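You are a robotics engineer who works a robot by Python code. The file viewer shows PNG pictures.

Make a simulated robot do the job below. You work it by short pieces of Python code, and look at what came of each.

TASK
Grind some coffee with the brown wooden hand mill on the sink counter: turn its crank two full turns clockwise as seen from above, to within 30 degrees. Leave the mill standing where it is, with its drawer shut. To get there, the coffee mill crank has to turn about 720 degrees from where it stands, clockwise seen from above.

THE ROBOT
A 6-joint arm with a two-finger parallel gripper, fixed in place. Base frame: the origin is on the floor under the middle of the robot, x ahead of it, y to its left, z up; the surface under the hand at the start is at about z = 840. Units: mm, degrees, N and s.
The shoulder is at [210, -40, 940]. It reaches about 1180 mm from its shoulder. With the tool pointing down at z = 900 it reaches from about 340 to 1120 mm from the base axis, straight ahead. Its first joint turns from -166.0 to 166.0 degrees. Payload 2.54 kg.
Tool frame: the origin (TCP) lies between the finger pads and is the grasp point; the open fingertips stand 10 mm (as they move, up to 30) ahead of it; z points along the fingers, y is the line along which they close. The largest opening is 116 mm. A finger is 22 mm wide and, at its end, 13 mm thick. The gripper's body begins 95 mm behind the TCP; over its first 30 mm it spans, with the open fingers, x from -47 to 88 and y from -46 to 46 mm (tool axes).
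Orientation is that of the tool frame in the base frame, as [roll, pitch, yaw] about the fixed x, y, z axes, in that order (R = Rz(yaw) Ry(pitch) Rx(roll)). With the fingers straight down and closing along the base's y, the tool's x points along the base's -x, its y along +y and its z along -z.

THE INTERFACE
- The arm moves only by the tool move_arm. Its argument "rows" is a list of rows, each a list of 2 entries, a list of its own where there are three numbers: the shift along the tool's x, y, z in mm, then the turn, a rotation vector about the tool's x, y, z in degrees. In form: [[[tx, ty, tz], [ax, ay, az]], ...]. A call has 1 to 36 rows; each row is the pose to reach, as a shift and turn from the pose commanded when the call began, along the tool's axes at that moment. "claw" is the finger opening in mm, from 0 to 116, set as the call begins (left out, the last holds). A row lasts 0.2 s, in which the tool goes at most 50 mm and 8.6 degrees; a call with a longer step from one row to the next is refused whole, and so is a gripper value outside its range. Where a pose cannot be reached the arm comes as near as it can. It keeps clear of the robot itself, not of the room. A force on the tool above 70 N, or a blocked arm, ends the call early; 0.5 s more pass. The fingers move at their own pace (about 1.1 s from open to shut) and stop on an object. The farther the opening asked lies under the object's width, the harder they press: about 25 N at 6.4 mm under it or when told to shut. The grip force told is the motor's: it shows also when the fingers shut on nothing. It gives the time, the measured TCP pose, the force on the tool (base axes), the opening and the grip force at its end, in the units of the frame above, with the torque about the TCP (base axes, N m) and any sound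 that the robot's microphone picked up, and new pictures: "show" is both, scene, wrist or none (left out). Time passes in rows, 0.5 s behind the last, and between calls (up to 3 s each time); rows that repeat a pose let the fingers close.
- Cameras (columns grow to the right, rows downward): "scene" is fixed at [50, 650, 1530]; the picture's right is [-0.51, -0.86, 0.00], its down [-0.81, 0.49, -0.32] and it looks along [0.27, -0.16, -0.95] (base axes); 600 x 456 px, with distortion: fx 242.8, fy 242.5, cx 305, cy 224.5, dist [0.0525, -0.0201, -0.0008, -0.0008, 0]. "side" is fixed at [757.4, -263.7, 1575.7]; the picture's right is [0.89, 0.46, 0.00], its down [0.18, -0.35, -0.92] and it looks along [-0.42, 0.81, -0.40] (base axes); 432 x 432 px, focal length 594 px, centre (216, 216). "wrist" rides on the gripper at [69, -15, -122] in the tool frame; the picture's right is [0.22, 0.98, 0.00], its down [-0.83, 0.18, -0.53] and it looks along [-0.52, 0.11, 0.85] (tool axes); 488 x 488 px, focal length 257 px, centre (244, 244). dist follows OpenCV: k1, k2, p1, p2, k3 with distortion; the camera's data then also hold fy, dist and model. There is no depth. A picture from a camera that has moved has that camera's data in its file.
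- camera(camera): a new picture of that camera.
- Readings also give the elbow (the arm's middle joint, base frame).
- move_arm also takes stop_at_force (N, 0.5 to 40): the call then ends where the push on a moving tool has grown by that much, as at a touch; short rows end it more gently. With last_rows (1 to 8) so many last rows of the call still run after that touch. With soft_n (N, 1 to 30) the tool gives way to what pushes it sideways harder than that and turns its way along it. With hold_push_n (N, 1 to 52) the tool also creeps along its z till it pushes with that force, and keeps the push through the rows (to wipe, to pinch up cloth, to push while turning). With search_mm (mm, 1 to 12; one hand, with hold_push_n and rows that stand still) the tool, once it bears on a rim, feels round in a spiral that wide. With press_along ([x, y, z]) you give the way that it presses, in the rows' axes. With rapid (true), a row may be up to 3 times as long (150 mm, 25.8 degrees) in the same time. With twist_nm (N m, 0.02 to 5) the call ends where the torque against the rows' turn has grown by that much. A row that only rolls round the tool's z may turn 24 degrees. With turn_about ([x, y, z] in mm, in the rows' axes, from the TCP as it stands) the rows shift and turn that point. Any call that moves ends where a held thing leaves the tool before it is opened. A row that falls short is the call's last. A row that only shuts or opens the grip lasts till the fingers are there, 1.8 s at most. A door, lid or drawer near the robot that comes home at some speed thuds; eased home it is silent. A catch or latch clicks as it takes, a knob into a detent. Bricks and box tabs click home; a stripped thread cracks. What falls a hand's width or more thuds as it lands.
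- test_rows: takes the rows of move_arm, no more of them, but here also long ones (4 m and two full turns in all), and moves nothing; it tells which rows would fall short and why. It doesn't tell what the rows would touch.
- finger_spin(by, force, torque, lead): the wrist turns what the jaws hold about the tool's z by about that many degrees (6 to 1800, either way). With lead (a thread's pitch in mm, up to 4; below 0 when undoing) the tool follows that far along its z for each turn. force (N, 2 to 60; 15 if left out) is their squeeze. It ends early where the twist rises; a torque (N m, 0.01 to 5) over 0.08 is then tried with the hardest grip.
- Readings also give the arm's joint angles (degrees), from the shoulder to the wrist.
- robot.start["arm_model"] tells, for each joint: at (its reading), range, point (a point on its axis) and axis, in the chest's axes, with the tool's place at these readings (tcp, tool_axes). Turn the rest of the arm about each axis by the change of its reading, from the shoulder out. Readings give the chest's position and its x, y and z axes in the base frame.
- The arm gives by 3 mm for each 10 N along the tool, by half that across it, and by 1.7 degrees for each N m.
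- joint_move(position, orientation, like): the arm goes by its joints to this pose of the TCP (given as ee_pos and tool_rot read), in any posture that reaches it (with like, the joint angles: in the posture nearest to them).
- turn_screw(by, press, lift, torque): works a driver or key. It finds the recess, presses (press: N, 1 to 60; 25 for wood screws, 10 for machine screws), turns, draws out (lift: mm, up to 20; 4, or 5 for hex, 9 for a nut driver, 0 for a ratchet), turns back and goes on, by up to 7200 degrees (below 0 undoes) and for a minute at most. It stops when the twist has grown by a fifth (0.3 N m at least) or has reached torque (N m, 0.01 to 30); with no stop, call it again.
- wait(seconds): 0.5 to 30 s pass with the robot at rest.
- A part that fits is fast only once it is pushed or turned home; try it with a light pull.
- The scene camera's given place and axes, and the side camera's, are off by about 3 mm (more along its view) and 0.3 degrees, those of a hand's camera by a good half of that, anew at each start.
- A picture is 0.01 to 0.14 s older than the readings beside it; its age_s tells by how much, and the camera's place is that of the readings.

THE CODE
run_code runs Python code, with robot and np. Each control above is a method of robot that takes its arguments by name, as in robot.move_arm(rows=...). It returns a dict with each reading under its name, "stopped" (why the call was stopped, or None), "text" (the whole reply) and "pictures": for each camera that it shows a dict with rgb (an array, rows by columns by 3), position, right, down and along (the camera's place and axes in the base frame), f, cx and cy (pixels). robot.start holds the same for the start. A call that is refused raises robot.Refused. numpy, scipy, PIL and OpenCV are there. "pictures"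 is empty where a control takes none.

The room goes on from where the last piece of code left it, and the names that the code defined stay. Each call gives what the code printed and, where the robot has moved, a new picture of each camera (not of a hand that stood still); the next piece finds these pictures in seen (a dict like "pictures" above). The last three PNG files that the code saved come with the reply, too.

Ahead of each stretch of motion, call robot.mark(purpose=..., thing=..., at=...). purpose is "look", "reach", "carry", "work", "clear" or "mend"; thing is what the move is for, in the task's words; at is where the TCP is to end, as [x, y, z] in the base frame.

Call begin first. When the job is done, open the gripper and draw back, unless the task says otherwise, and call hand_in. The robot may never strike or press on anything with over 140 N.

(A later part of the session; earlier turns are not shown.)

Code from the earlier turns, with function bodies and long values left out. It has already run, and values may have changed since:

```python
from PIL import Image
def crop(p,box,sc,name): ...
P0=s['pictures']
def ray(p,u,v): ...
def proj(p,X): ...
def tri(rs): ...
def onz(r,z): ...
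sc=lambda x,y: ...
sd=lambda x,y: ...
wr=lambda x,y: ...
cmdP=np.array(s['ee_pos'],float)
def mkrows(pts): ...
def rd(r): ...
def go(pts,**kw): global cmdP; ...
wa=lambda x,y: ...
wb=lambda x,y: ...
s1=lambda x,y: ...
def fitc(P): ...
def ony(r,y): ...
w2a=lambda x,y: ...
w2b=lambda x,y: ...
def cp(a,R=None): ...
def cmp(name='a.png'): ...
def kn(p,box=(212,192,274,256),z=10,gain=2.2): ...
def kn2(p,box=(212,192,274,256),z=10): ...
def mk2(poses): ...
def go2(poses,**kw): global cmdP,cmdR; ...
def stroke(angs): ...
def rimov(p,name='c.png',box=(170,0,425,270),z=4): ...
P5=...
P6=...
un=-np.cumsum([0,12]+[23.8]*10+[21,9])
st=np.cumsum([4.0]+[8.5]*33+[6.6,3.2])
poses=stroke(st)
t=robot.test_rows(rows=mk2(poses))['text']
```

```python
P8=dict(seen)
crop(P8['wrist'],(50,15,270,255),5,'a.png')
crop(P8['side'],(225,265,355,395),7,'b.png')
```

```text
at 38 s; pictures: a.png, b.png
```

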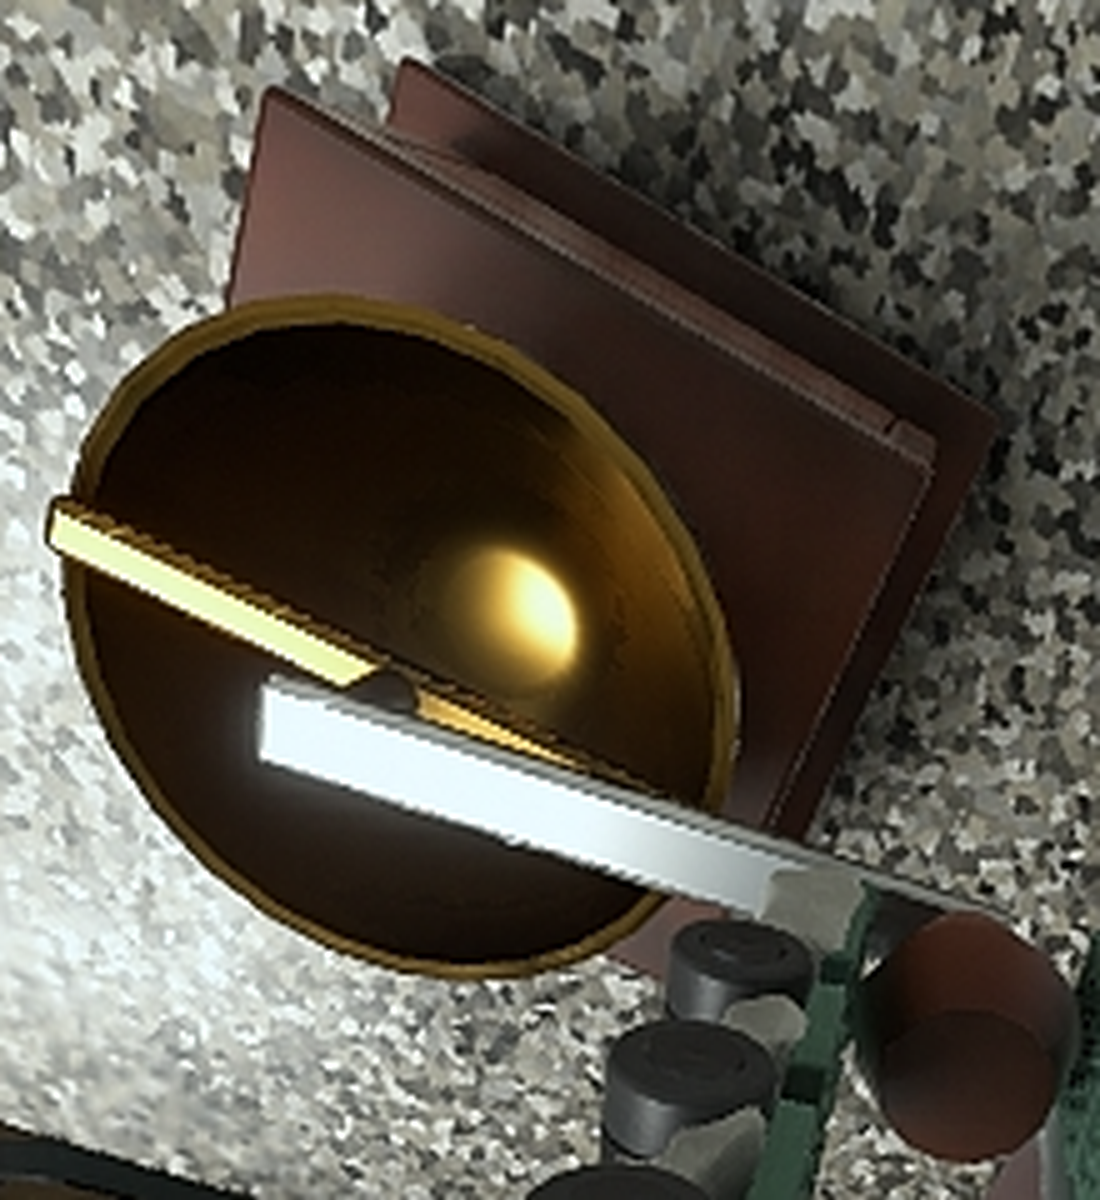

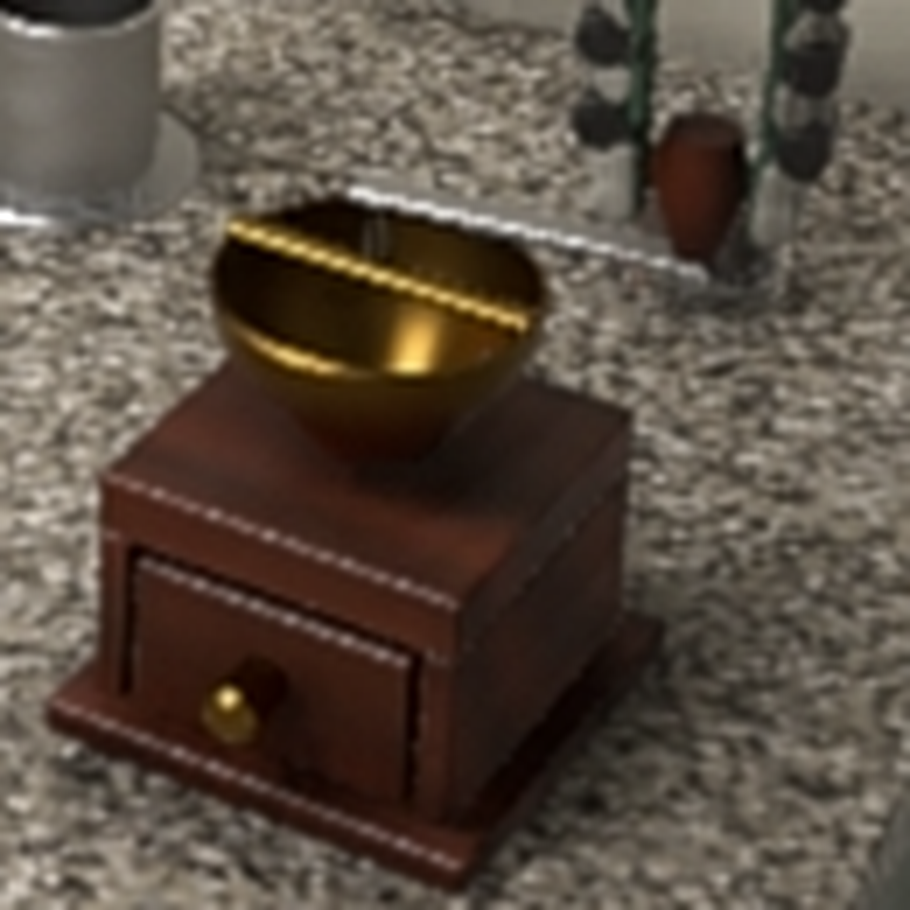

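```python
w8=lambda x,y:ray(P8['wrist'],50+x/5,15+y/5)
ang=lambda a,b:round(float(np.degrees(np.arctan2(b[1]-a[1],b[0]-a[0]))),1)
a=onz(w8(266,95),927);b=onz(w8(932,474),927);print('body',a,b,ang(a,b))
a=onz(w8(262,760),1006);b=onz(w8(760,920),1006);print('crank',a,b,ang(a,b))
rim=[(85,480),(130,390),(220,325),(340,308),(470,345),(580,412),(670,530),(720,660),(715,790),(640,912),(520,968),(380,955),(230,875),(120,730),(78,600)]
print(fitc([onz(w8(*p),977) for p in rim]))
for nm,o,n_ in(('FL',(118,478),(102,476)),('FR',(493,585),(457,607)),('BR',(626,385),(632,412))):
    print(nm,onz(sd(*o),927),onz(sd(*n_),927))
print(onz(sd(385,272),977),onz(sd(379,284),977))
```

```text
body [371.7 702.6 927. ] [480.  693.1 927. ] -5.0
crank [ 412.8  638.5 1006. ] [ 477.2  641.4 1006. ] 2.6
(array([419.6, 644.5]), np.float64(45.0), array([ 0.2,  0.5,  0.3,  0. , -0.4,  0.1, -0.4,  0. ,  0. ,  0.1,  0.4,
       -0.1,  0.1, -0.6, -0.2]))
FL [367.4 594.3 927. ] [363.2 593.1 927. ]
FR [474.1 595.6 927. ] [469.2 582.5 927. ]
BR [474.5 700.5 927. ] [480.3 688.5 927. ]
[420.6 648.7 977. ] [421.4 642.3 977. ]
at 38 s; pictures: none, as the robot has not moved
```

```python
A=cmdP.copy(); E=A+np.array([0,-50,150.])
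robot.mark(purpose='clear',thing='coffee mill crank',at=[float(v) for v in E])
poses=[(A.copy(),0)]
for i in range(1,9):
    t=(1-np.cos(np.pi*i/8))/2
    poses.append((A+np.array([0,-50*max(0,(t-0.3)/0.7)**1.5,150*t]),0))
r=go2(poses,claw=70)
ps=cmp()
Image.fromarray(np.hstack([P0['scene']['rgb'],ps['scene']['rgb']])).save('b.png')
```

```text
{'stopped': None, 'clock': 40.8, 'ee_pos': [503.2, 598.3, 1197.6], 'tool_rot': [-179.9, 0.0, 99.7], 'wrist_force': [0.2, 0.8, 0.5], 'torque': [0.01, 0.03, 0.01], 'opening': 70.1, 'gripper_force': 0.0, 'joint angles': [-65.3, 30.3, 0.0, 72.3, 0.0, 89.9, 145.6], "joints allow a turn about the tool's z of": [20.0, -310.0]}
mill front shift px -4.0 0.75 0.68
at 41 s; pictures: scene, wrist, side, a.png, b.png
```

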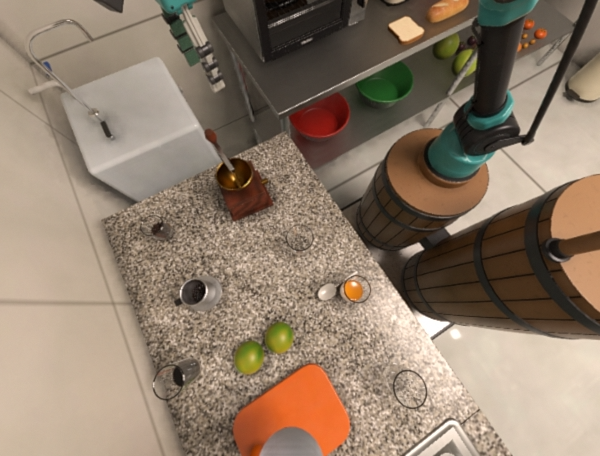

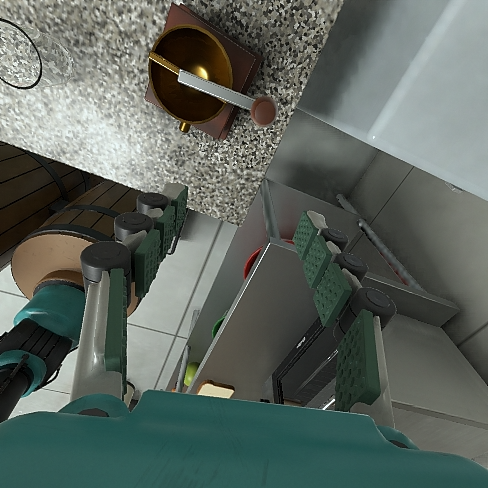

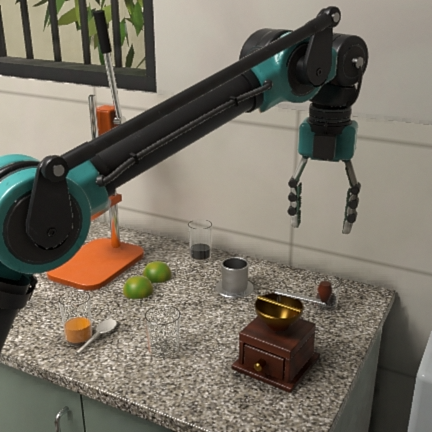

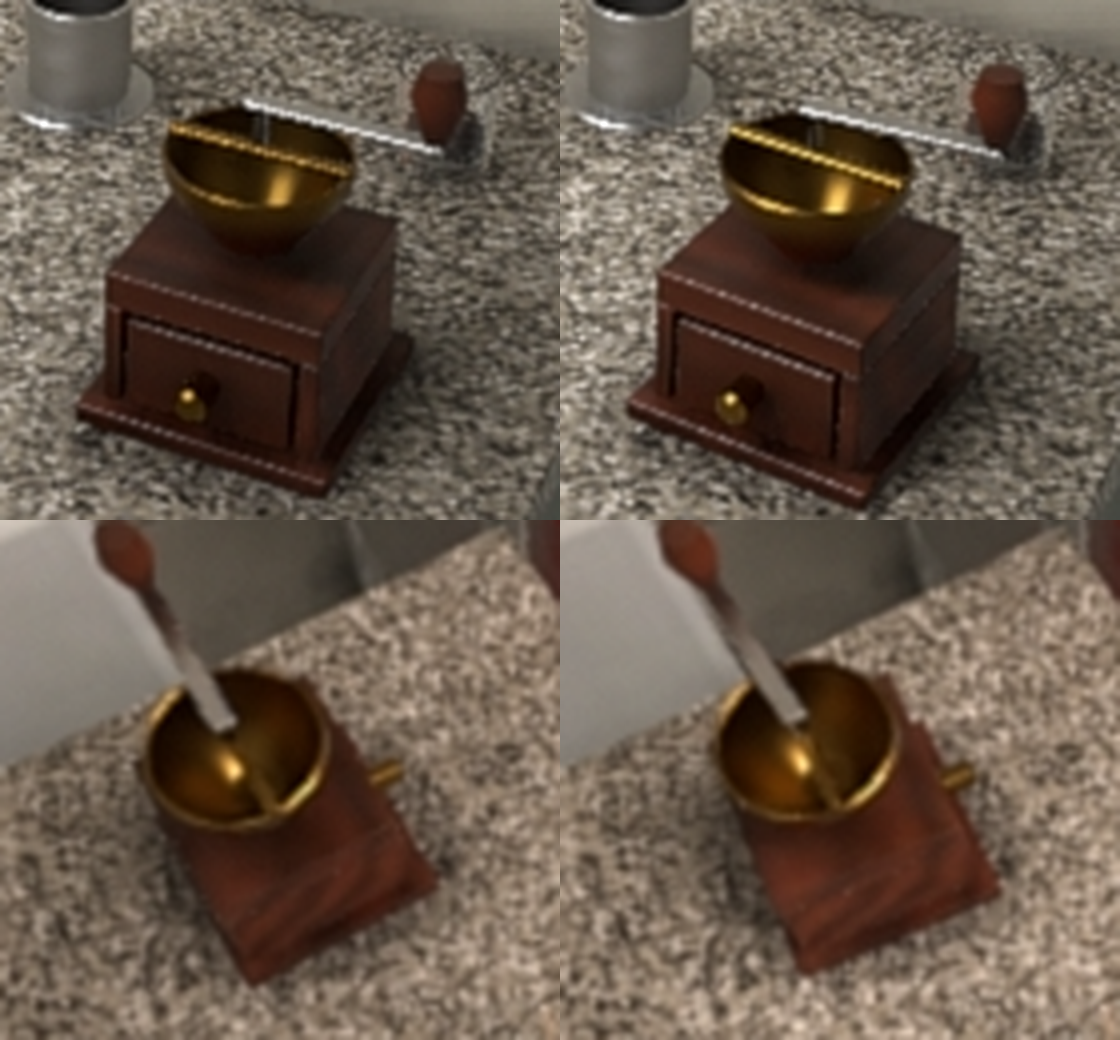

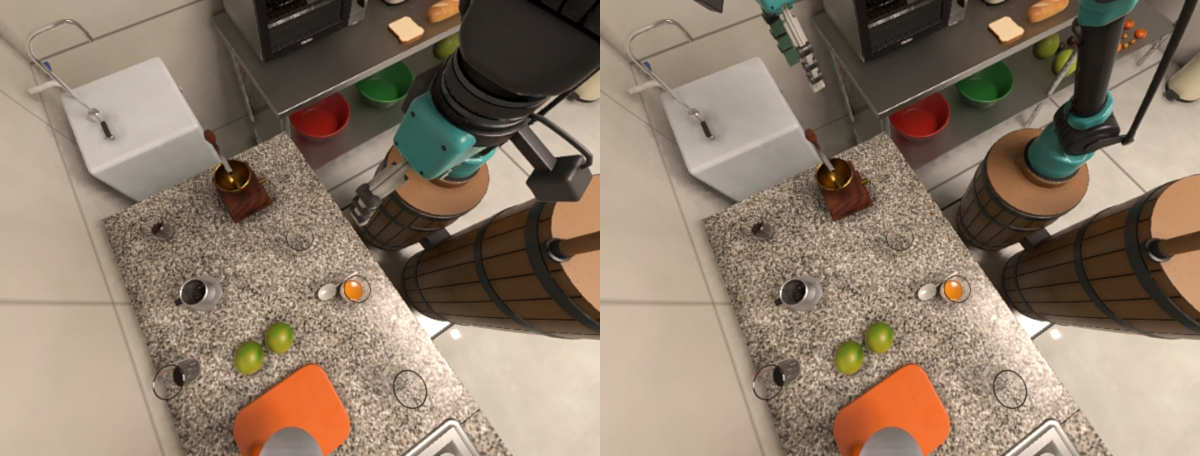

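Request:
hand_in()

```text
Handed in.
```

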